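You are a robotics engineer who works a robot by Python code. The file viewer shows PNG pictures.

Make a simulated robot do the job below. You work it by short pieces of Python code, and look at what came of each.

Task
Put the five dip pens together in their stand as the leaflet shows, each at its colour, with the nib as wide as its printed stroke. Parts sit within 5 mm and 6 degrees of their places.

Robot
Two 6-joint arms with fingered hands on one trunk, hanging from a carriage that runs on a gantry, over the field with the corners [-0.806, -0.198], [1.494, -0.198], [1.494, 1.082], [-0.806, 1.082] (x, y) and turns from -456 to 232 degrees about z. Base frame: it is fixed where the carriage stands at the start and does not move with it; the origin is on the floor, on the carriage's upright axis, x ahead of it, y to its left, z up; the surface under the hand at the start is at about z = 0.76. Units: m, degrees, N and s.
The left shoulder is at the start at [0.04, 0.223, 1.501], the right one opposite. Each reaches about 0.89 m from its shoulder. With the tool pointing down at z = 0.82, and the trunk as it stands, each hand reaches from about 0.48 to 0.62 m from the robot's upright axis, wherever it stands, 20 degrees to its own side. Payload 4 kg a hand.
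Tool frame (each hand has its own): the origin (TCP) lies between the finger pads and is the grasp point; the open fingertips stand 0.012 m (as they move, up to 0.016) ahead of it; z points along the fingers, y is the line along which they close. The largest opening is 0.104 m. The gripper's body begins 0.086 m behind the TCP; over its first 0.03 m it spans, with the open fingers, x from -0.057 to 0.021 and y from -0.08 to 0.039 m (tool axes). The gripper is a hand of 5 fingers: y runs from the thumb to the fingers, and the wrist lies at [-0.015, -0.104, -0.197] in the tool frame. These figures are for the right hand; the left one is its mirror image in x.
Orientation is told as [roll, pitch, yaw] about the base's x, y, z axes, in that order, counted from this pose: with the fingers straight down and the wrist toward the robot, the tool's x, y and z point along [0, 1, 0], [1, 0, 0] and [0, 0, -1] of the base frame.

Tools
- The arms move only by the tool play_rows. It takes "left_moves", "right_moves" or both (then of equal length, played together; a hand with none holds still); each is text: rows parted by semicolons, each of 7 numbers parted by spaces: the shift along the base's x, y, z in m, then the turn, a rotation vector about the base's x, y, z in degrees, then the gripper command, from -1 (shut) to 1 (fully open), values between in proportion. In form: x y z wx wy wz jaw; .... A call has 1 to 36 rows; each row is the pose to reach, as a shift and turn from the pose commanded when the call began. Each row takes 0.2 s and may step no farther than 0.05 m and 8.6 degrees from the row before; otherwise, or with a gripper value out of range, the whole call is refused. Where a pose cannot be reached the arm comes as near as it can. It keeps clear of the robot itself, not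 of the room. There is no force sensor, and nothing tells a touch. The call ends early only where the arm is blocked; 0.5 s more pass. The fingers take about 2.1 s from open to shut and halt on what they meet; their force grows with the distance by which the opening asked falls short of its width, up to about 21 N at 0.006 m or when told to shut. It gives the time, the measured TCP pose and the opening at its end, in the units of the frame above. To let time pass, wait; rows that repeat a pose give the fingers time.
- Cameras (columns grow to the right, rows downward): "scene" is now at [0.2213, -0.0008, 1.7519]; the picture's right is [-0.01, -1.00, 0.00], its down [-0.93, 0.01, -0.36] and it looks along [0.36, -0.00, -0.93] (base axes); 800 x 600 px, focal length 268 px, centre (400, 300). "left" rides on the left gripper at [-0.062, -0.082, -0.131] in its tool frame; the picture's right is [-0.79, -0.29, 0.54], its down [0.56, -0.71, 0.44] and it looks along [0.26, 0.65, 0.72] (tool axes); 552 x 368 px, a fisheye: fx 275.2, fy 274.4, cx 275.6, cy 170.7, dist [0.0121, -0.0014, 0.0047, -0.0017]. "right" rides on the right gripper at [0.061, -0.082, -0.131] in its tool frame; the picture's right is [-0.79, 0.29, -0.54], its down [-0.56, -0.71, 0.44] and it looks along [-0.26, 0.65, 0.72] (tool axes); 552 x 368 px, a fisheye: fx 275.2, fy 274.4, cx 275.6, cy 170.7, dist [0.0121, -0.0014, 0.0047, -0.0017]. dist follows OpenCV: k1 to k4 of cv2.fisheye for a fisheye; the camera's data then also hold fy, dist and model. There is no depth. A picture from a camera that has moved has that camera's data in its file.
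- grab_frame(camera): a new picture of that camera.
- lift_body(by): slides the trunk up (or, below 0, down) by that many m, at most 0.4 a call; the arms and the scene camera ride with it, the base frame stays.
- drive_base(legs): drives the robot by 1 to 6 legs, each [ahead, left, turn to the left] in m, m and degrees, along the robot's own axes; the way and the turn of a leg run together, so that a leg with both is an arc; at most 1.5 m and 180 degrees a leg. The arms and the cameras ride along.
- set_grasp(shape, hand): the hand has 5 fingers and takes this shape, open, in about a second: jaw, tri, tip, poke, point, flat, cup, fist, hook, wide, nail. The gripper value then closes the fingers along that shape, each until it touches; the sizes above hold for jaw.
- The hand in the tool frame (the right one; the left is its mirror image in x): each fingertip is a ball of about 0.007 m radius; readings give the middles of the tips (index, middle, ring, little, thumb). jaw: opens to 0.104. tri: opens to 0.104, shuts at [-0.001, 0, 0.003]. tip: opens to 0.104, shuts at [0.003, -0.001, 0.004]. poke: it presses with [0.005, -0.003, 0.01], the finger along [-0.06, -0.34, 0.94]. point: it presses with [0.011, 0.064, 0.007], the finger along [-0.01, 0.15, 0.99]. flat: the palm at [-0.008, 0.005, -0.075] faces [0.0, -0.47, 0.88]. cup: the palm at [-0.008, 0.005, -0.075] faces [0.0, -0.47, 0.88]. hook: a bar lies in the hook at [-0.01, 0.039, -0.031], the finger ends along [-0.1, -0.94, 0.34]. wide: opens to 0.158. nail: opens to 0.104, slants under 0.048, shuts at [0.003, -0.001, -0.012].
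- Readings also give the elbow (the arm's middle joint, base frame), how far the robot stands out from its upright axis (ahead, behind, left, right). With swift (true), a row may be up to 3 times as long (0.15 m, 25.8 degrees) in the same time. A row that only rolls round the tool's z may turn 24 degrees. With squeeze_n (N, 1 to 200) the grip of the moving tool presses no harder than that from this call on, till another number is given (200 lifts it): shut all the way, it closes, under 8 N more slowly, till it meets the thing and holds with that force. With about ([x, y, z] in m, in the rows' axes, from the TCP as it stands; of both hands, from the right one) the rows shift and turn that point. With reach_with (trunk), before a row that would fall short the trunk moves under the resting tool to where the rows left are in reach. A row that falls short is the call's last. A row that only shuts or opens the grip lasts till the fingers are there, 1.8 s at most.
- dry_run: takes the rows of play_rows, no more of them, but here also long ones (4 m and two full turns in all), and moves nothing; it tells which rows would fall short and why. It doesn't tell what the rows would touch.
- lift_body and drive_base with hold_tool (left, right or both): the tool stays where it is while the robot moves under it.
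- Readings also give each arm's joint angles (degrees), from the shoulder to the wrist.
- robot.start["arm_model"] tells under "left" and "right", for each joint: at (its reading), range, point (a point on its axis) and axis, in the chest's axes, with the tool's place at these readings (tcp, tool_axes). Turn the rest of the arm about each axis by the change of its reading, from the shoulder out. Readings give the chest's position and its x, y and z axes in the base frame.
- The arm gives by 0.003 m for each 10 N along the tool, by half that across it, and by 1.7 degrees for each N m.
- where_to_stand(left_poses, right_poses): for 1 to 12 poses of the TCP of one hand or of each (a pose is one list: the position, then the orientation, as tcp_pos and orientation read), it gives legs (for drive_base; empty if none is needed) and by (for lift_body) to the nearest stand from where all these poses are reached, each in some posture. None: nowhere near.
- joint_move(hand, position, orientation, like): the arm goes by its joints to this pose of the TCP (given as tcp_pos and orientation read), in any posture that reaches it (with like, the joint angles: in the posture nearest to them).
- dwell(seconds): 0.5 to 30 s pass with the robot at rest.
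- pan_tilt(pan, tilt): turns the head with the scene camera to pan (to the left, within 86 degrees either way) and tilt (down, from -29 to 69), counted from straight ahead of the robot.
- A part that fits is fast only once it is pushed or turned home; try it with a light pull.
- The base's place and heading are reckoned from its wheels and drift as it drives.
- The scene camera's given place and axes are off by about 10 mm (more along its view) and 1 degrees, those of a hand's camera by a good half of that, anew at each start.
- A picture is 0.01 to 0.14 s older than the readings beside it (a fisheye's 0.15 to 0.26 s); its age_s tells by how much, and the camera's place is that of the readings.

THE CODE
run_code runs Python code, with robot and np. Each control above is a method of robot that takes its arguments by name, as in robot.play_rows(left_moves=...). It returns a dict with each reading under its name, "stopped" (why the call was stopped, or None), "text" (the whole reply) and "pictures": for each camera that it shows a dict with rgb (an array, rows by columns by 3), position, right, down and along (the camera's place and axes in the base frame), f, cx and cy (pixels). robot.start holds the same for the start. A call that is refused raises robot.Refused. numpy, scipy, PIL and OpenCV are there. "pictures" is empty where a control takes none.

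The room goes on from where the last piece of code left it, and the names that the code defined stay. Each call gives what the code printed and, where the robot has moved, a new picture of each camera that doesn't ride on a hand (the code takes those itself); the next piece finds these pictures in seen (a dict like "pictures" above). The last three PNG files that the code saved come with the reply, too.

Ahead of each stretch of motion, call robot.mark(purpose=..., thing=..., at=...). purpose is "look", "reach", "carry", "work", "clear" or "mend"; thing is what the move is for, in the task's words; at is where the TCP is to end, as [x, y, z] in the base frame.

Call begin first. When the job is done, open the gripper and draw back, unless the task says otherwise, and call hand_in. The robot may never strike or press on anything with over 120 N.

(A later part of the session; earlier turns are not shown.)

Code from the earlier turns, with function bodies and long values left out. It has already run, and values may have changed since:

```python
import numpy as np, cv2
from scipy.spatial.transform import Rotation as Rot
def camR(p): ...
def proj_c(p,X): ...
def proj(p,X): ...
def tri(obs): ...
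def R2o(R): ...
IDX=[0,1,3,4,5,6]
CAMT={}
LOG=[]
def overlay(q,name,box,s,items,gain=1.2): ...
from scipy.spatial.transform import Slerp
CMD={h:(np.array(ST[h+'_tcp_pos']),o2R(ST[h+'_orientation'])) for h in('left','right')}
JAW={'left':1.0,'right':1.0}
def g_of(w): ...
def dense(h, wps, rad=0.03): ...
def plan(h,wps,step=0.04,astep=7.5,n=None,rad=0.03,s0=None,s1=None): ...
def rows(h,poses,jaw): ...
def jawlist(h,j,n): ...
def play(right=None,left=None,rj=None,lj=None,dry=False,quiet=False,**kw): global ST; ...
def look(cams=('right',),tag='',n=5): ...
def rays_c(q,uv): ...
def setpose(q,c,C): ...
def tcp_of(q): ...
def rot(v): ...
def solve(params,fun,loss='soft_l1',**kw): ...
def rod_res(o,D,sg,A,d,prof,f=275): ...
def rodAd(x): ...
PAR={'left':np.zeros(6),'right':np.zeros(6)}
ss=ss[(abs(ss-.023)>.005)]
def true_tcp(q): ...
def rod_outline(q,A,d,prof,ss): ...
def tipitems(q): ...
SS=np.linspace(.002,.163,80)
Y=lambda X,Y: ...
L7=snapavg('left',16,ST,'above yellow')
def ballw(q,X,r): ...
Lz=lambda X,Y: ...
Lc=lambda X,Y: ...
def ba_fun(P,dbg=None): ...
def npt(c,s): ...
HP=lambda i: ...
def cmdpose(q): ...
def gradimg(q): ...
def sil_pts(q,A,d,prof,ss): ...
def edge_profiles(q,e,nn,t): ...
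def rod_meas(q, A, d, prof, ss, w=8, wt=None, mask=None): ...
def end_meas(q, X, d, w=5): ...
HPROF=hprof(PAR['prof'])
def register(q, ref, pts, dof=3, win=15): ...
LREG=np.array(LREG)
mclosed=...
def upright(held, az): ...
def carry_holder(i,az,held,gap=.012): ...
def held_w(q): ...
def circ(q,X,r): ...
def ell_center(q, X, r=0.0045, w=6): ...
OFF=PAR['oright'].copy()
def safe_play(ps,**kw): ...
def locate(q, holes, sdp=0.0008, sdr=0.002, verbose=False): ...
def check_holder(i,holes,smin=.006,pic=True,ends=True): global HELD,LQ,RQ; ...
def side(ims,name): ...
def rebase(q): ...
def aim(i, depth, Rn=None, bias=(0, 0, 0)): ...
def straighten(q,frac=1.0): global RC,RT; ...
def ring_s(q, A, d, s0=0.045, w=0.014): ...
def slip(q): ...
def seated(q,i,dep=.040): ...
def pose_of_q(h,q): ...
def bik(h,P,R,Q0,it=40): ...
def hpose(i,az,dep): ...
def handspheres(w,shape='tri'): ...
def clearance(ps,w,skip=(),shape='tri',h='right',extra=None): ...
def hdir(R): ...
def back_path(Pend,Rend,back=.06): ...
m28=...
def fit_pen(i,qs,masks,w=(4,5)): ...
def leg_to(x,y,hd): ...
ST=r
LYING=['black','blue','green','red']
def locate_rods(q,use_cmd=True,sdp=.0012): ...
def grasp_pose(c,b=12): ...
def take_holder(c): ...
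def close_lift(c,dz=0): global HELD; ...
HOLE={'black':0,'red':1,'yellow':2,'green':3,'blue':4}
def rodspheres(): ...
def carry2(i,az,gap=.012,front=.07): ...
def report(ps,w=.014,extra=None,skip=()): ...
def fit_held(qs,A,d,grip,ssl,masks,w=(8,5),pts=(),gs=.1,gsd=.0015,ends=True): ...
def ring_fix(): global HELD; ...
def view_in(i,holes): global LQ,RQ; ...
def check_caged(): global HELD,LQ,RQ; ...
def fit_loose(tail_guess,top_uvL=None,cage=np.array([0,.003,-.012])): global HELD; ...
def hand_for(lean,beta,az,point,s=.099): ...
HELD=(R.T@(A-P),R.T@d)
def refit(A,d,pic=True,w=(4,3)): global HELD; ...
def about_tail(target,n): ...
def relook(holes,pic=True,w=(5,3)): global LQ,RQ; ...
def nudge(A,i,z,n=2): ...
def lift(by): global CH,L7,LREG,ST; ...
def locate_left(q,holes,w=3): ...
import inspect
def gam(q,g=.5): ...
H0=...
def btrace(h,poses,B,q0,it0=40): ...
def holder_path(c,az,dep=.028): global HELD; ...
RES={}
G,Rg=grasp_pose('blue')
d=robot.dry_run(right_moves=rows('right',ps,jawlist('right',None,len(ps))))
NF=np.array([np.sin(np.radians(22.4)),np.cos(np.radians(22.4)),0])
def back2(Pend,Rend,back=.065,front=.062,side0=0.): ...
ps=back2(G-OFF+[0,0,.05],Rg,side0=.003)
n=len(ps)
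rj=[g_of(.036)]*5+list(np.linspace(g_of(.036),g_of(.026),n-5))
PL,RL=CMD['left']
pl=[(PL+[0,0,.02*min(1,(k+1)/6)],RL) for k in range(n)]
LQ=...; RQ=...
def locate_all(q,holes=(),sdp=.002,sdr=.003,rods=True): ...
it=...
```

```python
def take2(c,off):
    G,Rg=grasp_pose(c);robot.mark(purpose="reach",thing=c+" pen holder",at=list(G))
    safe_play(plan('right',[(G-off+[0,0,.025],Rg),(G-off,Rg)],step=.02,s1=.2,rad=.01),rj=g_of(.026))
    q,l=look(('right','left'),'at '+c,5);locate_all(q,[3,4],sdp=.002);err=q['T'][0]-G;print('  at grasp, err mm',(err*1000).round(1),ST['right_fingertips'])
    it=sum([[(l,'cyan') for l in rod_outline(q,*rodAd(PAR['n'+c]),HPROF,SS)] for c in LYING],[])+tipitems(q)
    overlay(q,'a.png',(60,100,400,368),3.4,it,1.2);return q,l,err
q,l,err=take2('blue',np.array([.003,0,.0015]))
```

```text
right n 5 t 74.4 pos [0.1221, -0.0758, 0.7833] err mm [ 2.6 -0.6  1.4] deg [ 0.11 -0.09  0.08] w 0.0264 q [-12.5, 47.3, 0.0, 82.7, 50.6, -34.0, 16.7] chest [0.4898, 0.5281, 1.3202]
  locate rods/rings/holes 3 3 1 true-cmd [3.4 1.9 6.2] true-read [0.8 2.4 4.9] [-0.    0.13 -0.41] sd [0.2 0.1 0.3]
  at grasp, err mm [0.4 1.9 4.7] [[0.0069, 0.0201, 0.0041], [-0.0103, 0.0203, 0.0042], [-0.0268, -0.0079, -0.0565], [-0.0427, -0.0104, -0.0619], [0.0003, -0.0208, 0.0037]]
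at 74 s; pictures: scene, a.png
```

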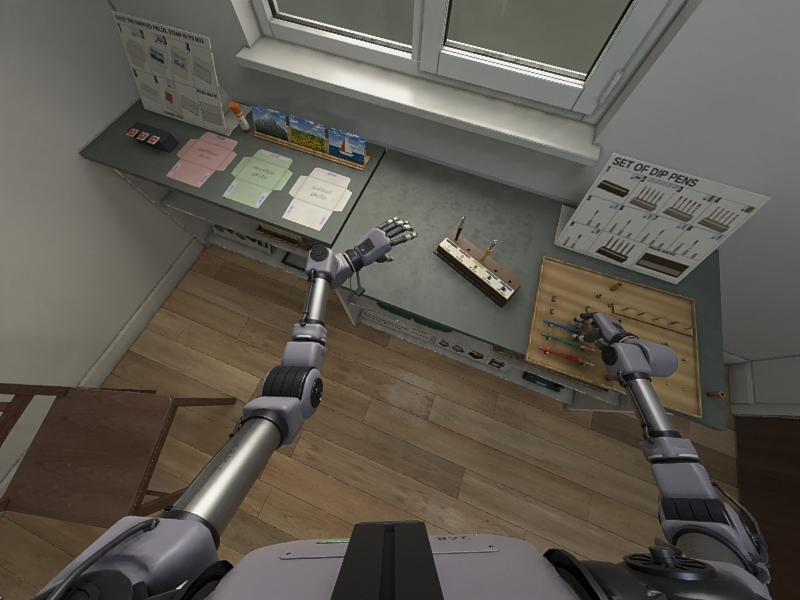

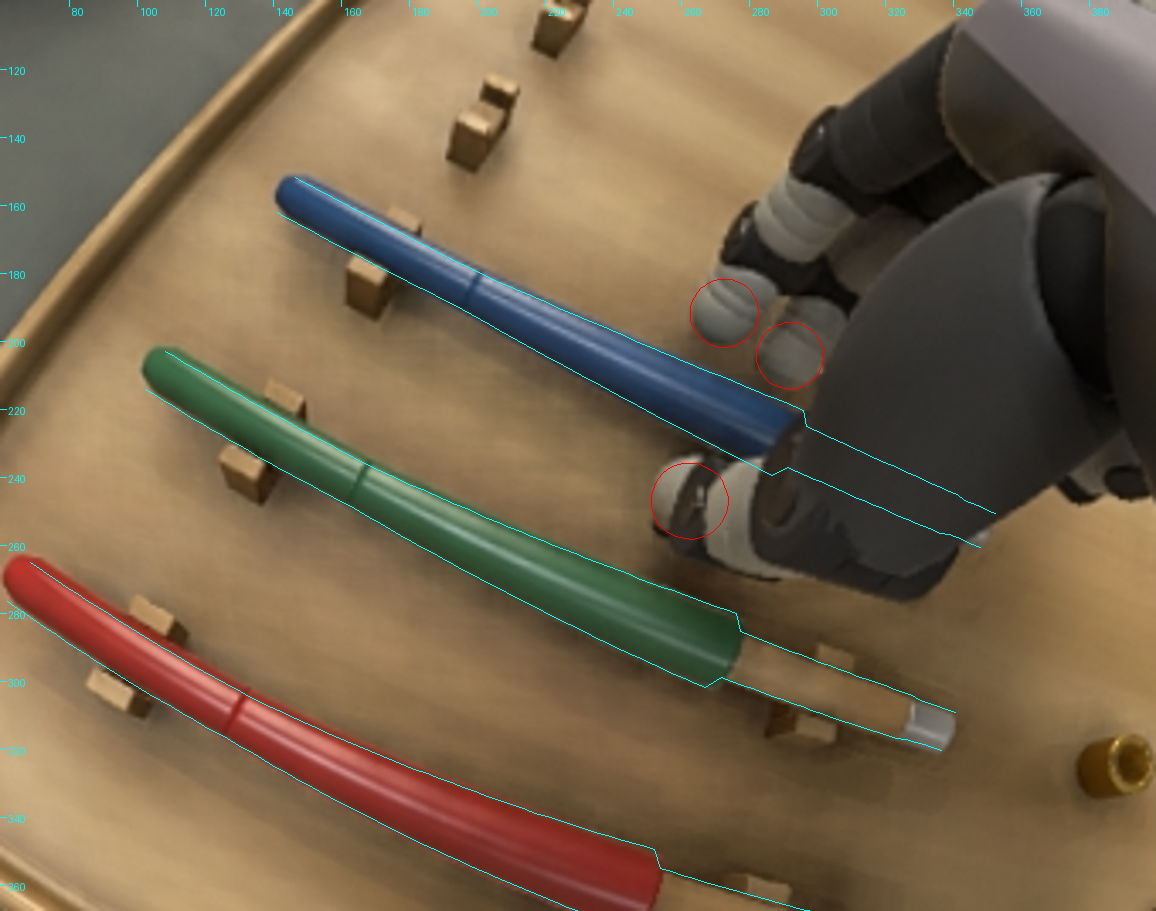

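```python
Lsave=list(LYING)
for id_,ly,c in((54,['black','blue','green','red'],'black'),(27,['yellow','black','blue','green','red'],'yellow')):
    LYING[:]=ly;qq=dict(LOG[id_]);locate_all(qq,[],sdp=.002);print(c,'true-G',((qq['T'][0]-grasp_pose(c)[0])*1000).round(1),'cmd-G',((qq['cmd'][0]-grasp_pose(c)[0])*1000).round(1))
    LYING[:]=['blue','green','red'];qq=dict(LOG[id_]);locate_all(qq,[],sdp=.002);print(c,'true-G (3 rods)',((qq['T'][0]-grasp_pose(c)[0])*1000).round(1))
LYING[:]=Lsave
register(l,L7,LREG)
def tipsw(q,T,l,col): return [(ballw(l,T[0]+T[1]@np.array(t),.007),col) for t in np.array(q['rd']['right_fingertips'])[[0,1,4]]]
it=[(x,'cyan') for x in rod_outline(l,*rodAd(PAR['nblue']),HPROF,SS)]
side([overlay(l,None,(495,45,552,105),12,it+tipsw(q,q['T'],l,'red')+tipsw(q,tcp_of(q),l,'lime'),1.5),overlay(l,None,(495,45,552,105),12,[],1.5)],'a.png')
```

```text
locate rods/rings/holes 3 3 0 true-cmd [0.1 0.7 2.1] true-read [1.5 1.5 2. ] [-0.   -0.05 -0.26] sd [0.2 0.1 0.3]
black true-G [0.6 0.1 1.8] cmd-G [ 0.6 -0.6 -0.3]
  locate rods/rings/holes 2 2 0 true-cmd [-0.1  0.8  2.2] true-read [1.3 1.6 2. ] [ 0.01 -0.02 -0.3 ] sd [0.3 0.1 0.5]
black true-G (3 rods) [0.5 0.2 1.9]
  locate rods/rings/holes 3 3 0 true-cmd [1.3 1.6 0.4] true-read [0.1 1.9 2. ] [-0.02  0.01 -0.08] sd [0.2 0.1 0.3]
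yellow true-G [ 1.4  0.1 -0.9] cmd-G [ 0.1 -1.6 -1.3]
  locate rods/rings/holes 1 1 0 true-cmd [ 1.2  1.7 -0.4] true-read [0.1 1.9 1.2] [ 0.   -0.01 -0.11] sd [0.5 0.1 1.8]
yellow true-G (3 rods) [ 1.3  0.1 -1.7]
at 74 s; pictures: a.png
```

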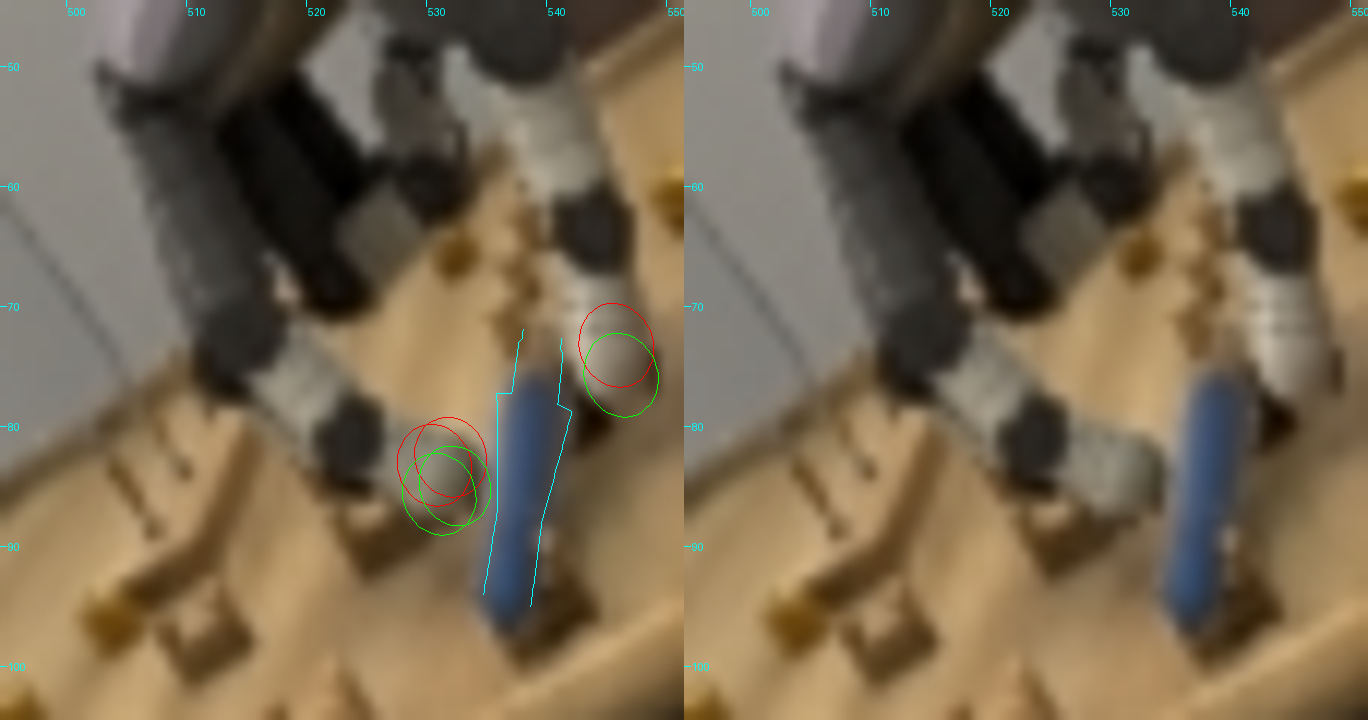

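```python
for ly in(['blue','green'],['blue'],['green','red']):
    LYING[:]=ly;qq=dict(q);locate_all(qq,[3,4],sdp=.002);print(ly,'true-G',((qq['T'][0]-grasp_pose('blue')[0])*1000).round(1))
LYING[:]=Lsave
l0=LOG[55];l1=LOG[28]
side([overlay(l0,None,(470,55,540,120),7,[],1.5),overlay(l,None,(482,40,552,105),7,[],1.5)],'a.png')
```

```text
locate rods/rings/holes 2 2 1 true-cmd [3.5 1.8 6. ] true-read [0.9 2.3 4.6] [-0.01  0.07 -0.38] sd [0.2 0.2 0.5]
['blue', 'green'] true-G [0.5 1.8 4.5]
  locate rods/rings/holes 1 1 1 true-cmd [3.9 0.3 3.8] true-read [1.2 0.9 2.5] [-0.05 -0.19 -0.18] sd [0.4 0.6 1. ]
['blue'] true-G [0.9 0.3 2.3]
  locate rods/rings/holes 2 2 1 true-cmd [3.3 1.8 5.6] true-read [0.7 2.4 4.3] [ 0.05 -0.02 -0.41] sd [0.2 0.1 0.5]
['green', 'red'] true-G [0.3 1.8 4.1]
at 74 s; pictures: a.png
```

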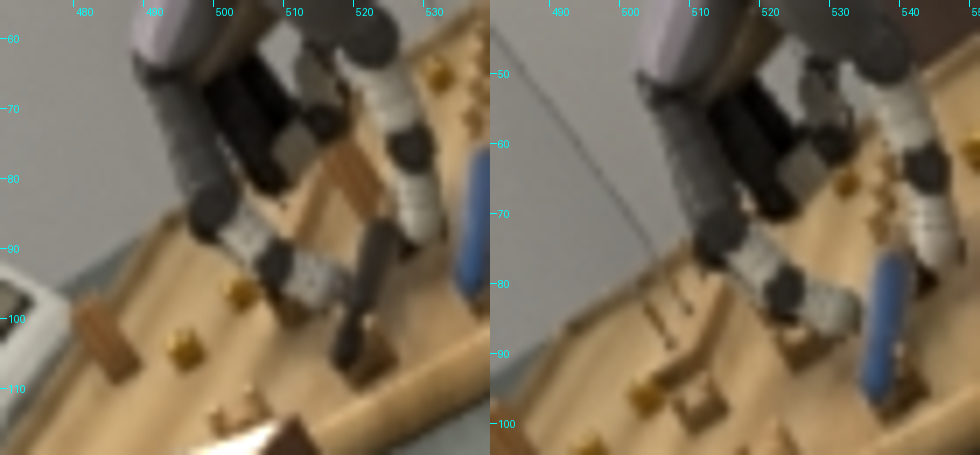

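```python
ims=[]
for lq,rq,c,box in((LOG[55],LOG[54],'black',(503,72,543,112)),(l,q,'blue',(512,62,552,102))):
    lq=dict(lq);register(lq,L7,LREG);G_,Rg_=grasp_pose(c);A_,d_=rodAd(PAR['n'+c])
    it=[(x,'cyan') for x in rod_outline(lq,A_,d_,HPROF,SS)]+[(ballw(lq,A_+.004*d_,.004),'cyan')]+tipsw(rq,(G_,Rg_),lq,'lime')
    ims.append(overlay(lq,None,box,17,it,1.7));print(proj(lq,G_),proj(lq,G_+[0,0,.005])-proj(lq,G_),proj(lq,G_+[0,.005,0])-proj(lq,G_))
side(ims,'a.png')
```

```text
[[522.4775  88.8885]] [[-1.2385 -1.976 ]] [[ 1.7366 -1.0653]]
[[538.0013  78.8997]] [[-1.2716 -2.0586]] [[ 1.7932 -1.1238]]
at 74 s; pictures: a.png
```

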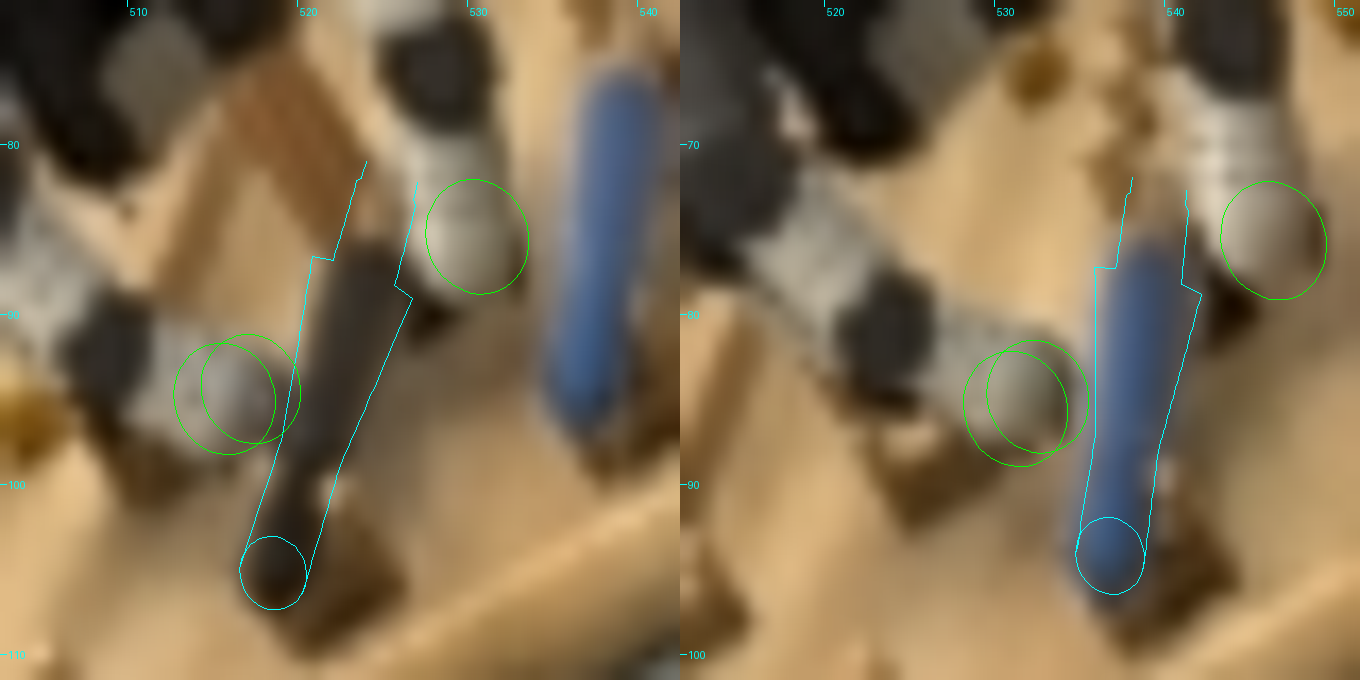

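```python
def close2(c,dl):
    global HELD,RQ,LQ
    P0,Rg=CMD['right'];P0=P0+np.array(dl)
    play([(P0,Rg)]*2,rj=[JAW['right'],-1],squeeze_n=15,quiet=True);w0=ST['right_gripper_width']
    LYING.remove(c);robot.mark(purpose="carry",thing=c+" pen holder",at=list(HP(HOLE[c])+[0,0,.075]))
    play([(P0+[0,0,z],Rg) for z in(.006,.02,.04)],quiet=True)
    q,l=look(('right','left'),'lifted '+c,6);RQ,LQ=q,l
    locate_all(q,[3,4] if c=='blue' else [3] if c=='green' else []);register(l,L7,LREG);P,R=q['T'];A0,d0=rodAd(PAR['n'+c])
    HELD=(H0[0].copy(),H0[1].copy());A,d=held_w(q)
    for it_ in range(2):
        e=rod_meas(q,A,d,HPROF,np.arange(.006,.088,.002),w=8 if it_==0 else 3,wt=14 if it_==0 else 3,mask=mclosed);s_,v=ring_s(q,A,d,w=.009);uvr=proj(q,A+s_*d)[0]
        def mod(x):
            dd=H0[1]+[0,x[0],x[1]];dd/=np.linalg.norm(dd);return P+R@(np.array([0,x[2],.0025+x[3]])-(.1+x[4])*dd),R@dd
        def f(P_):
            A,d=mod(P_['x']);return np.r_[rod_res(q['position'],rays_c(q,e[:,:2])@camR(q).T,e[:,2],A,d,HPROF)/1.0,(proj(q,A+.0448*d)[0]-uvr)/.5,P_['x']/[.02,.08,.001,.0015,.002]]
        x=solve({'x':np.zeros(5)},f)[0]['x'];A,d=mod(x)
    HELD=(R.T@(A-P),R.T@d)
    print('width',w0,ST['right_gripper_width'],'edges',len(e),x.round(4),'held',HELD,'beta',np.degrees(np.arctan2(-HELD[1][2],-HELD[1][0])).round(1),ST['right_fingertips'])
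    side([overlay(q,None,(100,120,380,330),3,[(l_,'cyan') for l_ in rod_outline(q,A,d,HPROF,SS)],1.4),overlay(l,None,(480,25,552,105),8,[(l_,'cyan') for l_ in rod_outline(l,A,d,HPROF,SS)],1.5)],'a.png')
close2('blue',[0,-.001,-.0028])
```

```text
locate rods/rings/holes 2 2 2 true-cmd [ 4.3 -0.9 -0.7] true-read [-0.1  0.2  1.2] [ 0.09  0.09 -0.42] sd [0.2 0.2 0.6]
width 0.0065 0.0032 edges 57 [ 0.0473 -0.2159  0.0063 -0.0089  0.0046] held (array([0.0951, 0.0017, 0.0367]), array([-0.9101,  0.0444, -0.4118])) beta 24.3 [[0.0061, 0.0038, 0.0024], [-0.0096, 0.0027, 0.0005], [-0.0269, -0.0048, -0.0649], [-0.0429, -0.0082, -0.0699], [-0.0001, -0.0039, -0.0001]]
at 77 s; pictures: scene, a.png
```

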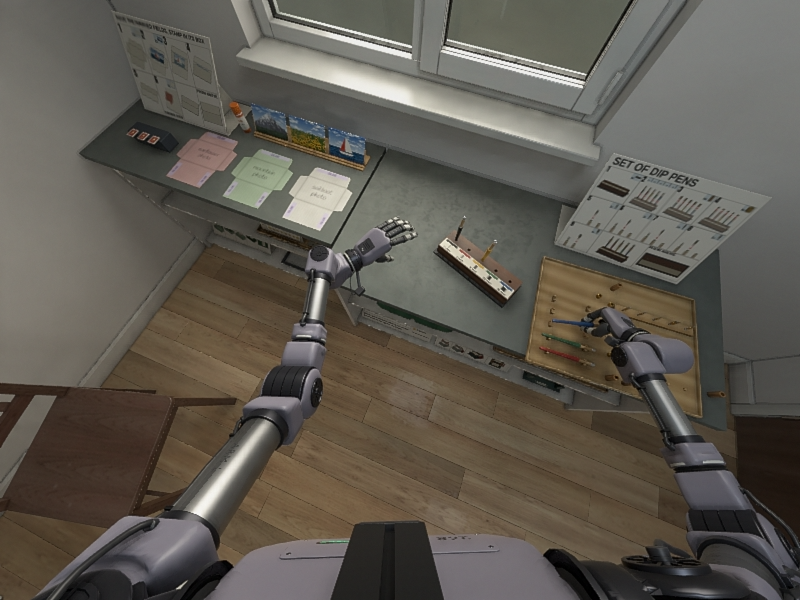

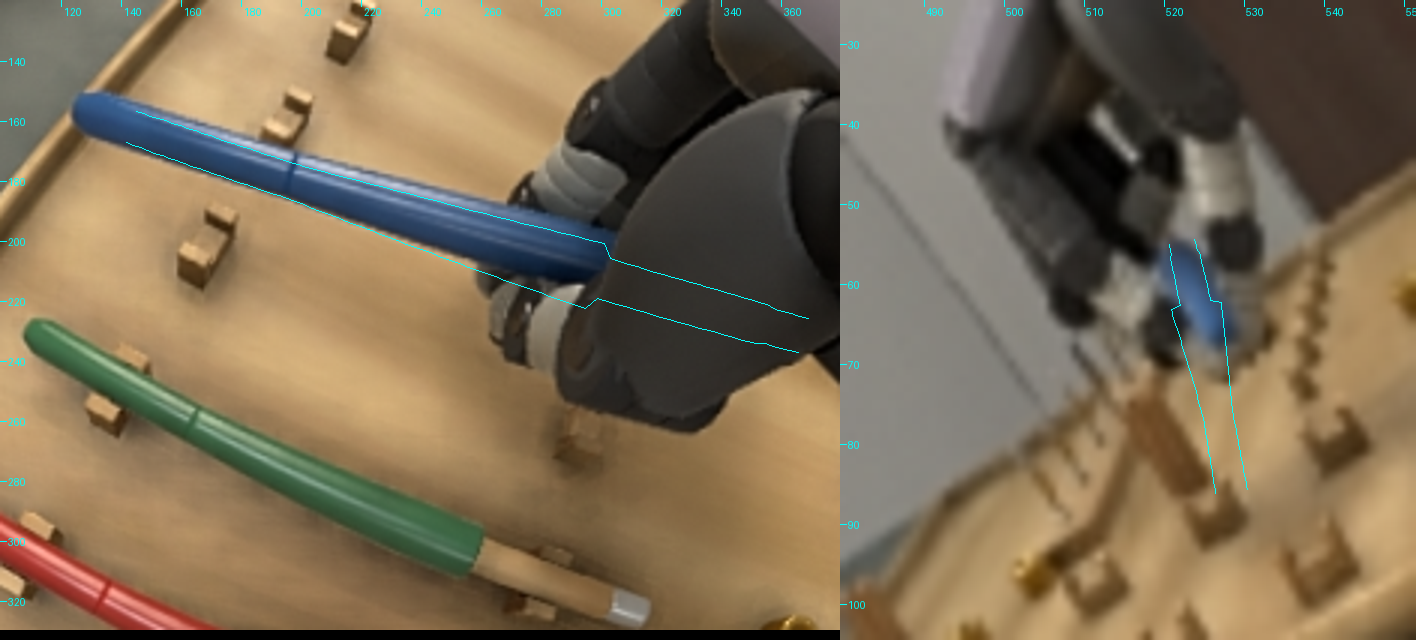

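```python
q,l=look(('right','left'),'lifted blue',8);locate_all(q,[3,4]);register(l,L7,LREG);P,R=q['T'];RQ,LQ=q,l
print(robot.grab_frame(camera='right').keys())
X,res=tri([(q,128.5,157),(l,526.5,66.5)]);print('tail ball',R.T@(X-P),res)
def fit2(q,A,d,pts,ssr=np.arange(.006,.1,.002),w=6,prior=None,mask=mclosed):
    b1=np.cross(d,[.3,.5,.8]);b1/=np.linalg.norm(b1);b2=np.cross(d,b1);A0,d0=A.copy(),d.copy()
    def mod(x): dd=d0+x[3]*b1+x[4]*b2;return A0+x[:3],dd/np.linalg.norm(dd)
    x=np.zeros(5)
    for itn in range(3):
        A,d=mod(x);e=rod_meas(q,A,d,HPROF,ssr,w=w if itn==0 else 2,wt=2*w if itn==0 else 2,mask=mask);s_,v=ring_s(q,A,d,w=.009);uvr=proj(q,A+s_*d)[0]
        def f(P):
            A,d=mod(P['x']);r=[rod_res(q['position'],rays_c(q,e[:,:2])@camR(q).T,e[:,2],A,d,HPROF)/.7,(proj(q,A+.0448*d)[0]-uvr)/.3]
            r+=[(proj(qq,A+s*d)[0]-uv)/sd for qq,s,uv,sd in pts];return np.concatenate(r+[P['x'][3:]/.3,P['x'][:3]/.02])
        P_,sd,s=solve({'x':x},f);x=P_['x']
    return mod(x)
X2,res=tri([(q,300,204),(l,521.5,57.5)]);d=(X2-X)/np.linalg.norm(X2-X);print(R.T@(X2-P),res,np.linalg.norm(X2-X))
A,d=fit2(q,X-.004*d,d,[(q,.004,np.array([128.5,157]),.5),(l,.004,np.array([526.5,66.5]),.4),(l,.113,np.array([521.5,57.5]),.6)])
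HELD=(R.T@(A-P),R.T@d);s0=-HELD[0][0]/HELD[1][0];print(HELD,s0,HELD[0]+s0*HELD[1],np.degrees(np.arctan2(-HELD[1][2],-HELD[1][0])))
side([overlay(q,None,(100,120,380,330),3,[(l_,'cyan') for l_ in rod_outline(q,A,d,HPROF,SS)]+tipitems(q),1.4),overlay(l,None,(495,35,545,85),12,[(l_,'cyan') for l_ in rod_outline(l,A,d,HPROF,SS)],1.8)],'a.png')
```

```text
locate rods/rings/holes 2 2 2 true-cmd [ 4.3 -0.9 -0.7] true-read [-0.1  0.2  1.2] [ 0.09  0.09 -0.42] sd [0.2 0.2 0.6]
dict_keys(['stopped', 'text', 'taken', 'pictures'])
tail ball [ 0.0974 -0.0161  0.0063] [array([ 0.4, -1. ]), array([ 0.4, -0. ])]
[-0.0024  0.0039 -0.0215] [array([-0. ,  0.1]), array([-0., -0.])] 0.10553037987999672
(array([ 0.0995, -0.0185,  0.005 ]), array([-0.9542,  0.1913, -0.23  ])) 0.10425784834352113 [ 0.      0.0015 -0.0189] 13.549681485427312
at 77 s; pictures: a.png
```

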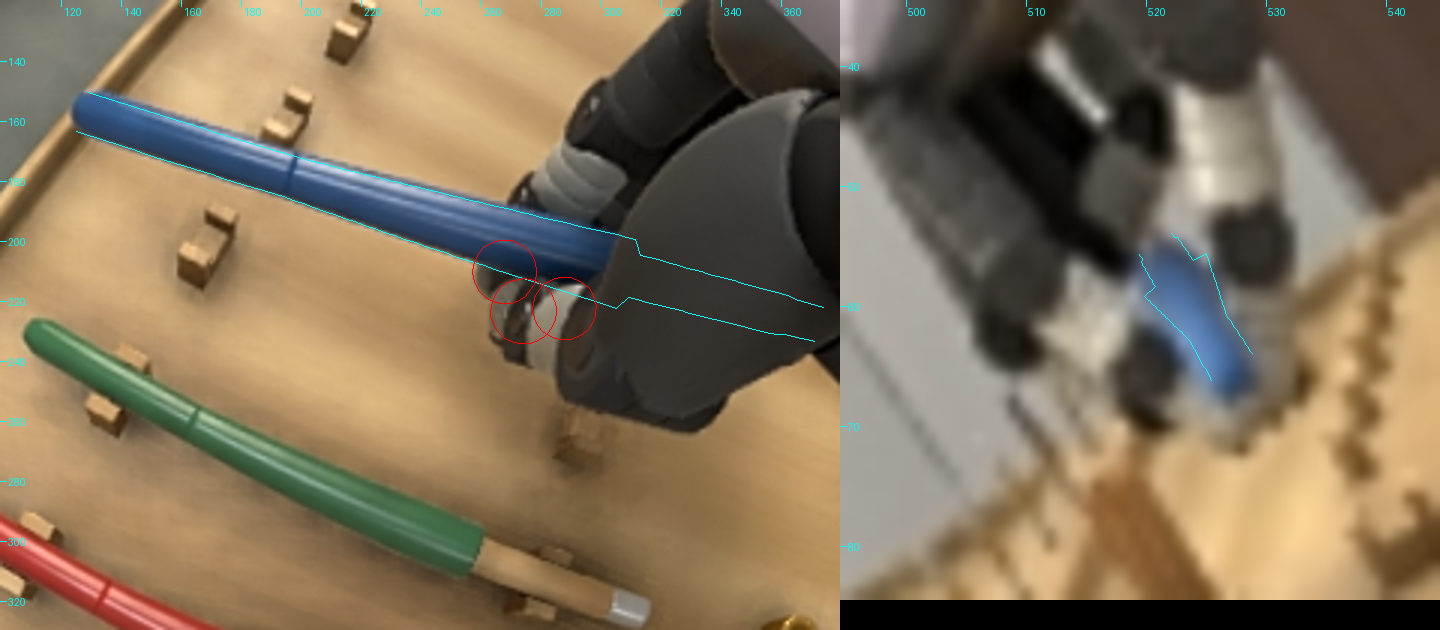

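```python
for az in(-75,-80,-85,-90,-95,-100):
    ps=carry2(4,az,gap=.010);Pe,Re=ps[-1];print(az,R2o(Re).round(0),end=' ');report(ps+[(Pe-[0,0,.035],Re)],.01,extra=rodspheres())
ps=carry2(4,-85,gap=.010)
for P_,R_ in ps: print(P_.round(3),R2o(R_).round(0),'tail',(P_+R_@HELD[0]).round(3),'cam',(P_+R_@CAMT['right'][0]).round(3))
```

```text
-75 [-76. -11.  12.] n 20 pens 65.0 left hand 269 margin -5.0 sv 0.0 maxdq 18.0 end [  6.  24.  58. -45.  45. -12.]
-80 [-76. -11.   7.] n 20 pens 65.0 left hand 269 margin -2.0 sv 0.0 maxdq 21.0 end [  4.  22.  62. -43.  38. -14.]
-85 [-76. -11.   2.] n 20 pens 64.0 left hand 268 margin 11.0 sv 1.2 maxdq 26.0 end [   0.   31.   86.  118.  -20. -161.]
-90 [-76. -11.  -3.] n 19 pens 63.0 left hand 265 margin 19.0 sv 1.4 maxdq 27.0 end [  -1.   28.   90.  108.  -14. -153.]
-95 [-76. -11.  -8.] n 19 pens 61.0 left hand 262 margin 35.0 sv 1.2 maxdq 28.0 end [  -2.   23.   92.   85.   -9. -135.]
-100 [-76. -11. -13.] n 19 pens 60.0 left hand 258 margin 32.0 sv 1.2 maxdq 28.0 end [  -2.   17.   92.   55.   -5. -112.]
[ 0.127 -0.077  0.831] [ 10.  -2. -85.] tail [ 0.223 -0.05   0.843] cam [0.155 0.022 0.977]
[ 0.14  -0.078  0.852] [  7.  -5. -82.] tail [ 0.236 -0.046  0.858] cam [0.17  0.031 0.991]
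[ 0.155 -0.079  0.87 ] [  3.  -9. -78.] tail [ 0.248 -0.04   0.867] cam [0.185 0.043 0.997]
[ 0.167 -0.08   0.879] [ -2. -13. -73.] tail [ 0.257 -0.036  0.867] cam [0.196 0.054 0.993]
[ 0.18  -0.082  0.888] [ -7. -16. -68.] tail [ 0.266 -0.032  0.866] cam [0.206 0.064 0.989]
[ 0.192 -0.083  0.897] [-12. -19. -62.] tail [ 0.273 -0.03   0.866] cam [0.214 0.072 0.983]
[ 0.205 -0.084  0.906] [-18. -21. -56.] tail [ 0.28  -0.029  0.865] cam [0.221 0.079 0.978]
[ 0.217 -0.085  0.915] [-25. -23. -50.] tail [ 0.286 -0.029  0.865] cam [0.226 0.084 0.972]
[ 0.23  -0.086  0.923] [-31. -24. -44.] tail [ 0.291 -0.03   0.865] cam [0.23  0.088 0.966]
[ 0.245 -0.087  0.928] [-38. -25. -37.] tail [ 0.298 -0.033  0.862] cam [0.236 0.089 0.956]
[ 0.262 -0.089  0.928] [-44. -24. -30.] tail [ 0.308 -0.037  0.854] cam [0.242 0.088 0.942]
[ 0.28  -0.09   0.928] [-51. -23. -24.] tail [ 0.317 -0.042  0.847] cam [0.249 0.086 0.929]
[ 0.298 -0.092  0.928] [-57. -22. -18.] tail [ 0.327 -0.048  0.841] cam [0.254 0.081 0.917]
[ 0.315 -0.093  0.928] [-63. -19. -12.] tail [ 0.336 -0.056  0.836] cam [0.259 0.075 0.906]
[ 0.333 -0.095  0.928] [-68. -17.  -6.] tail [ 0.345 -0.064  0.833] cam [0.264 0.067 0.896]
[ 0.35  -0.101  0.928] [-73. -13.  -1.] tail [ 0.355 -0.078  0.829] cam [0.268 0.052 0.887]
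[ 0.356 -0.134  0.924] [-75. -12.   1.] tail [ 0.358 -0.114  0.825] cam [0.269 0.015 0.88 ]
[ 0.358 -0.157  0.92 ] [-76. -11.   2.] tail [ 0.359 -0.138  0.821] cam [ 0.269 -0.009  0.875]
[ 0.359 -0.166  0.916] [-76. -11.   2.] tail [ 0.359 -0.148  0.817] cam [ 0.269 -0.019  0.871]
at 77 s; pictures: none, as the robot has not moved
```

```python
B=np.array([[.488,.528,z,h] for z in(1.321,1.29,1.26) for h in(-67.2,-72,-77)])
for az in(-85,-90,-95):
    ps=carry2(4,az,gap=.010);Pe,Re=ps[-1];M,SV,QS=btrace('right',[CMD['right']]+ps+[(Pe-[0,0,.035],Re)],B,np.array(ST['right_joint angles'])[IDX])
    for j,b in enumerate(B): print(az,b[2:],'m',M[:,j].min().round(0),'sv',SV[:,j].min().round(1),SV[-3:,j].round(1),'dq',np.abs(np.diff(QS[:,j],axis=0)).max().round(0),QS[-2,j].round(0),QS[-1,j].round(0))
```

```text
-85 [  1.321 -67.2  ] m 11.0 sv 1.2 [1.8 1.9 2.2] dq 26.0 [  -2.   32.   95.  101.  -17. -142.] [   0.   31.   86.  118.  -20. -161.]
-85 [  1.321 -72.   ] m 17.0 sv 2.8 [2.9 2.9 2.9] dq 19.0 [   4.   24.   92.   92.  -24. -140.] [   6.   24.   84.  105.  -26. -155.]
-85 [  1.321 -77.   ] m 18.0 sv 3.6 [3.8 3.8 3.6] dq 15.0 [  10.   17.   88.   86.  -31. -141.] [  11.   17.   80.   97.  -32. -154.]
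-85 [  1.29 -67.2 ] m 28.0 sv 1.1 [2.2 2.1 1.9] dq 24.0 [  -3.   32.  101.   84.  -16. -125.] [  -2.   32.   94.  103.  -17. -144.]
-85 [  1.29 -72.  ] m 30.0 sv 2.9 [3.2 3.2 2.9] dq 18.0 [   3.   25.   97.   81.  -24. -128.] [   4.   24.   91.   93.  -25. -142.]
-85 [  1.29 -77.  ] m 29.0 sv 3.8 [4.2 4.1 3.8] dq 15.0 [   9.   17.   94.   78.  -32. -131.] [  10.   17.   87.   87.  -31. -143.]
-85 [  1.26 -67.2 ] m -8.0 sv 0.0 [2.7 2.6 2.1] dq 36.0 [  -3.   33.  105.   71.  -17. -111.] [  -3.   32.  100.   87.  -16. -128.]
-85 [  1.26 -72.  ] m 27.0 sv 3.2 [3.7 3.6 3.2] dq 17.0 [   3.   25.  102.   72.  -25. -117.] [   3.   24.   97.   82.  -24. -130.]
-85 [  1.26 -77.  ] m 27.0 sv 4.1 [4.6 4.5 4.1] dq 14.0 [   9.   18.   98.   71.  -33. -123.] [   9.   17.   93.   79.  -31. -133.]
-90 [  1.321 -67.2  ] m 19.0 sv 1.4 [2.  1.8 1.4] dq 27.0 [  -3.   27.   97.   80.  -13. -126.] [  -1.   28.   90.  108.  -14. -153.]
-90 [  1.321 -72.   ] m 24.0 sv 2.3 [2.8 2.7 2.3] dq 19.0 [   3.   20.   94.   79.  -20. -131.] [   4.   21.   87.   96.  -20. -148.]
-90 [  1.321 -77.   ] m 23.0 sv 3.1 [3.6 3.5 3.1] dq 16.0 [   8.   14.   90.   77.  -26. -135.] [   9.   15.   83.   90.  -26. -149.]
-90 [  1.29 -67.2 ] m 31.0 sv 1.7 [2.7 2.5 1.7] dq 23.0 [  -3.   27.  102.   63.  -14. -109.] [  -3.   27.   97.   83.  -13. -129.]
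-90 [  1.29 -72.  ] m 30.0 sv 2.7 [3.5 3.3 2.7] dq 18.0 [   2.   20.   99.   67.  -21. -118.] [   3.   21.   93.   80.  -20. -133.]
-90 [  1.29 -77.  ] m 31.0 sv 3.4 [4.2 4.  3.4] dq 15.0 [   8.   14.   95.   67.  -28. -125.] [   8.   14.   89.   78.  -26. -136.]
-90 [  1.26 -67.2 ] m -8.0 sv 0.0 [3.5 3.3 2.4] dq 35.0 [ -4.  27. 106.  52. -15. -97.] [  -3.   27.  101.   66.  -13. -112.]
-90 [  1.26 -72.  ] m 26.0 sv 3.2 [4.1 3.9 3.2] dq 16.0 [   3.   21.  103.   58.  -23. -108.] [   2.   20.   98.   68.  -21. -120.]
-90 [  1.26 -77.  ] m 27.0 sv 3.9 [4.8 4.6 3.9] dq 14.0 [   8.   14.  100.   60.  -30. -116.] [   8.   14.   95.   69.  -27. -126.]
-95 [  1.321 -67.2  ] m 35.0 sv 1.2 [2.4 2.2 1.2] dq 28.0 [  -3.   21.   98.   57.  -10. -109.] [  -2.   23.   92.   85.   -9. -135.]
-95 [  1.321 -72.   ] m 33.0 sv 2.0 [3.  2.8 2. ] dq 19.0 [   2.   16.   95.   63.  -16. -120.] [   3.   17.   89.   83.  -15. -139.]
-95 [  1.321 -77.   ] m 26.0 sv 2.7 [3.6 3.4 2.7] dq 16.0 [   7.   11.   92.   66.  -22. -128.] [   8.   12.   85.   81.  -21. -143.]
-95 [  1.29 -67.2 ] m 31.0 sv 2.1 [3.3 3.  2.1] dq 22.0 [ -3.  21. 101.  43. -12. -94.] [  -3.   21.   97.   59.  -10. -111.]
-95 [  1.29 -72.  ] m 29.0 sv 2.7 [3.8 3.6 2.7] dq 17.0 [   2.   16.   99.   52.  -18. -108.] [   2.   16.   94.   65.  -16. -122.]
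-95 [  1.29 -77.  ] m 26.0 sv 3.3 [4.3 4.1 3.3] dq 15.0 [   7.   10.   96.   56.  -24. -117.] [   7.   11.   91.   68.  -22. -129.]
-95 [  1.26 -67.2 ] m -7.0 sv 0.0 [4.2 3.9 2.9] dq 33.0 [ -3.  22. 105.  34. -15. -84.] [ -3.  21. 101.  45. -12. -96.]
-95 [  1.26 -72.  ] m 25.0 sv 3.4 [4.6 4.4 3.4] dq 16.0 [  2.  16. 103.  44. -21. -99.] [   2.   16.   99.   53.  -18. -110.]
-95 [  1.26 -77.  ] m 25.0 sv 4.0 [5.  4.8 4. ] dq 14.0 [   7.   10.  100.   49.  -27. -109.] [   7.   10.   96.   57.  -24. -119.]
at 77 s; pictures: none, as the robot has not moved
```

```python
ps=carry2(4,-85,gap=.011);robot.mark(purpose="carry",thing="blue pen holder",at=list(ps[-1][0]))
safe_play(ps)
TH=4
def relook2(holes,w=(6,4),pic=True):
    global RQ,LQ
    RQ,LQ=look(('right','left'),'holder',8);locate_all(RQ,holes,rods=False,sdp=.0015,sdr=.002);register(LQ,L7,LREG);print('  tips',ST['right_fingertips'][:2],ST['right_fingertips'][4]);return refit(*held_w(RQ),pic=pic,w=w)
A,d=relook2([3,4,1])
```

```text
right n 19 t 81.4 pos [0.361, -0.1625, 0.9186] err mm [1.8 4.  1.5] deg [ 0.06 -0.17  0.25] w 0.0 q [-2.2, 31.7, 0.0, 95.8, 99.0, -17.1, -140.4] chest [0.4895, 0.5282, 1.3202]
  locate rods/rings/holes 0 0 3 true-cmd [1.3 2.5 0.7] true-read [-0.5 -1.5 -0.7] [0.01 0.01 0.01] sd [0.7 0.8 0.4]
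  tips [[0.0063, 0.0044, 0.0033], [-0.0105, 0.0011, 0.0019]] [0.0005, -0.004, 0.0015]
  tail-hole [-1.8  4.9 11.4] lean [ 1.5 -0.6] at fingers s 0.105 [  0.    0.8 -21. ] beta 13.0 side 12.6 fit 0.85 ring -0.69
at 81 s; pictures: scene, a.png
```

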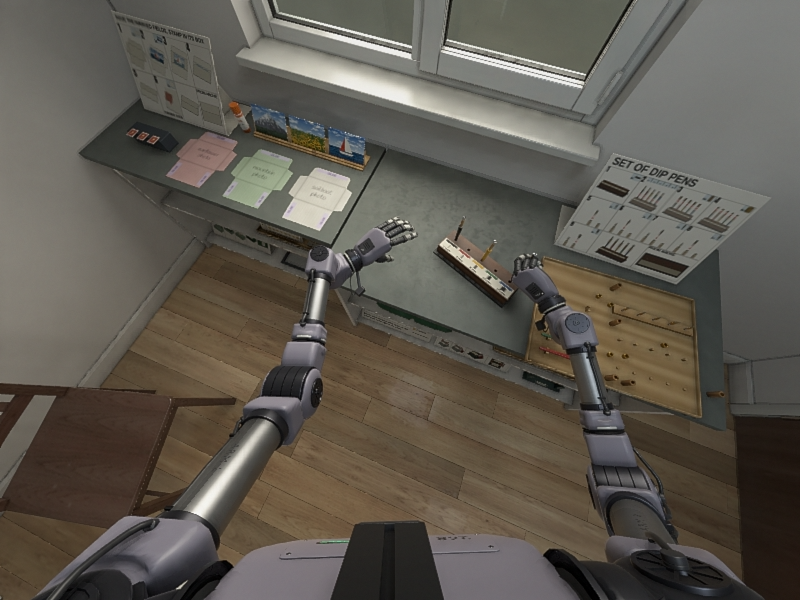

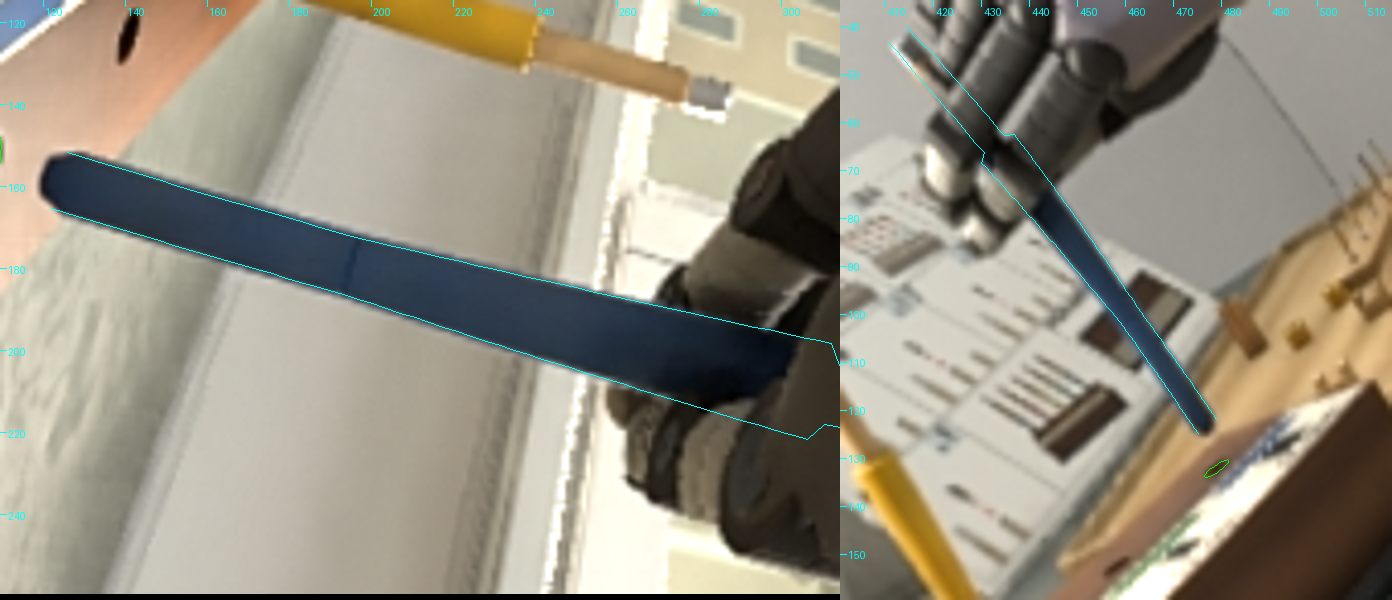

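```python
safe_play(nudge(A,4,.0035,n=2))
def refit2(A,d,pic=True,w=(4,3)):
    A,d=refit(A,d,pic=False,w=w)
    it=lambda q:[(l,'cyan') for l in rod_outline(q,A,d,HPROF,SS)]+[(circ(q,HP(TH),.005),'lime'),(circ(q,np.r_[A[:2]-d[:2]*(A[2]-HP(TH)[2]),HP(TH)[2]],.0039),'red')]
    c=proj(LQ,HP(TH)+[0,0,.025])[0].astype(int);r=proj(RQ,HP(TH)+[0,0,.022])[0].astype(int)
    side([overlay(RQ,None,(r[0]-60,r[1]-50,r[0]+70,r[1]+50),6,it(RQ),1.6),overlay(LQ,None,(c[0]-28,c[1]-28,c[0]+28,c[1]+28),10.7,it(LQ),1.5)],'a.png');return A,d
def relook2(holes,w=(4,3)):
    global RQ,LQ
    RQ,LQ=look(('right','left'),'holder',8);locate_all(RQ,holes,rods=False,sdp=.0015,sdr=.002);register(LQ,L7,LREG);return refit2(*held_w(RQ),w=w)
A,d=relook2([3,4,1])
```

```text
right n 2 t 82.1 pos [0.3635, -0.1714, 0.9103] err mm [ 2.5 -0.   1.1] deg [ 0.05 -0.07  0.25] w 0.0 q [-0.4, 30.9, 0.0, 92.7, 102.5, -18.4, -144.8] chest [0.4895, 0.5282, 1.3202]
  locate rods/rings/holes 0 0 2 true-cmd [ 1.8 -0.3  2.2] true-read [-0.7 -0.3  1.1] [ 0.    0.   -0.01] sd [0.8 1.  0.5]
  tail-hole [ 0.2 -2.9  5. ] lean [ 2.2 -1.3] at fingers s 0.105 [  0.    1.7 -19.6] beta 12.2 side 13.2 fit 0.82 ring -0.64
at 82 s; pictures: scene, a.png
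```

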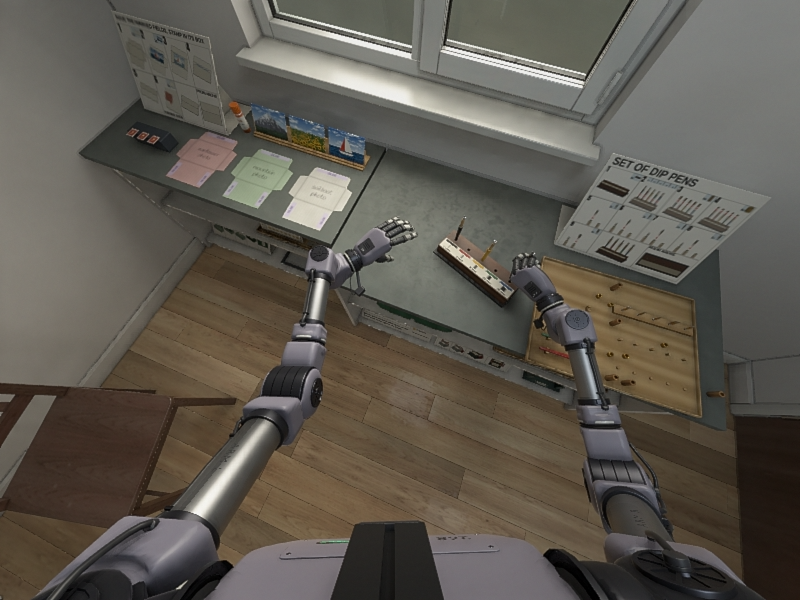

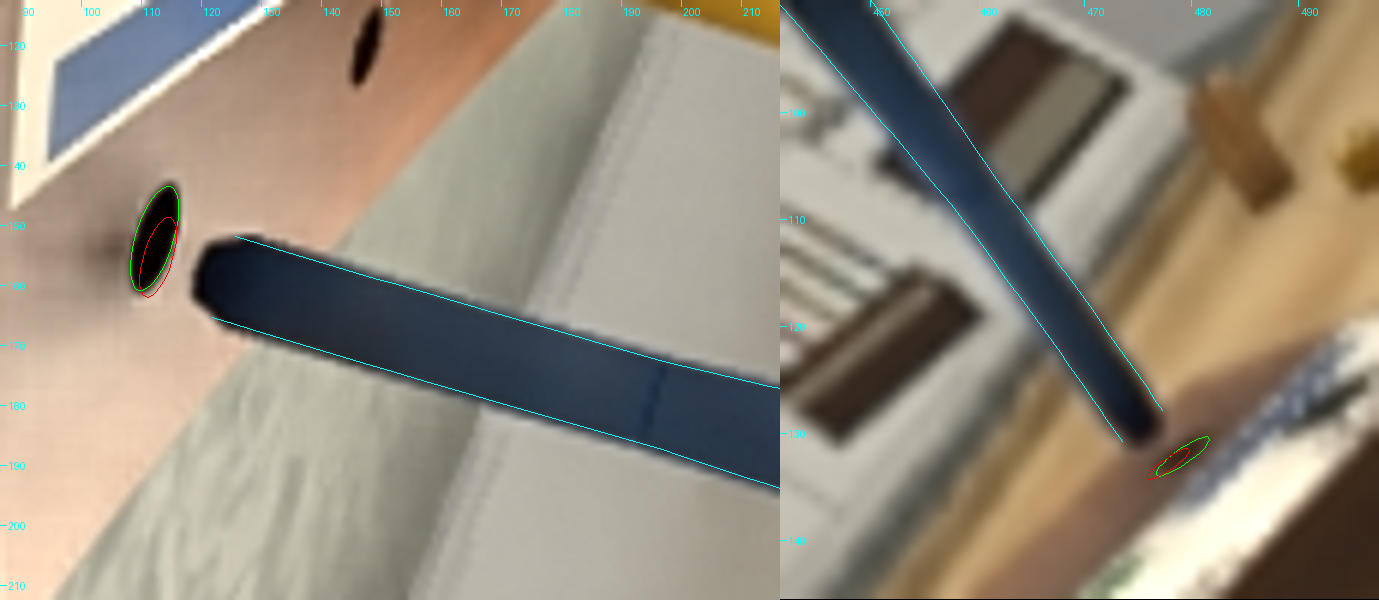

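```python
safe_play(nudge(A,4,.002,n=1))
A,d=relook2([3,4])
```

```text
right n 1 t 82.6 pos [0.3647, -0.1681, 0.9074] err mm [4.  0.4 1.2] deg [ 0.15 -0.06  0.37] w 0.0 q [-0.9, 30.9, 0.0, 92.7, 103.7, -18.3, -146.1] chest [0.4897, 0.5283, 1.3202]
  locate rods/rings/holes 0 0 1 true-cmd [ 0.5 -1.7  3.1] true-read [-3.5 -2.1  1.9] [-0.02  0.   -0.01] sd [1.3 1.3 0.6]
  tail-hole [-1.  -2.3  2.8] lean [ 2.4 -1.4] at fingers s 0.104 [  0.    2.5 -18.5] beta 12.2 side 13.3 fit 0.8 ring -0.64
at 83 s; pictures: scene, a.png
```

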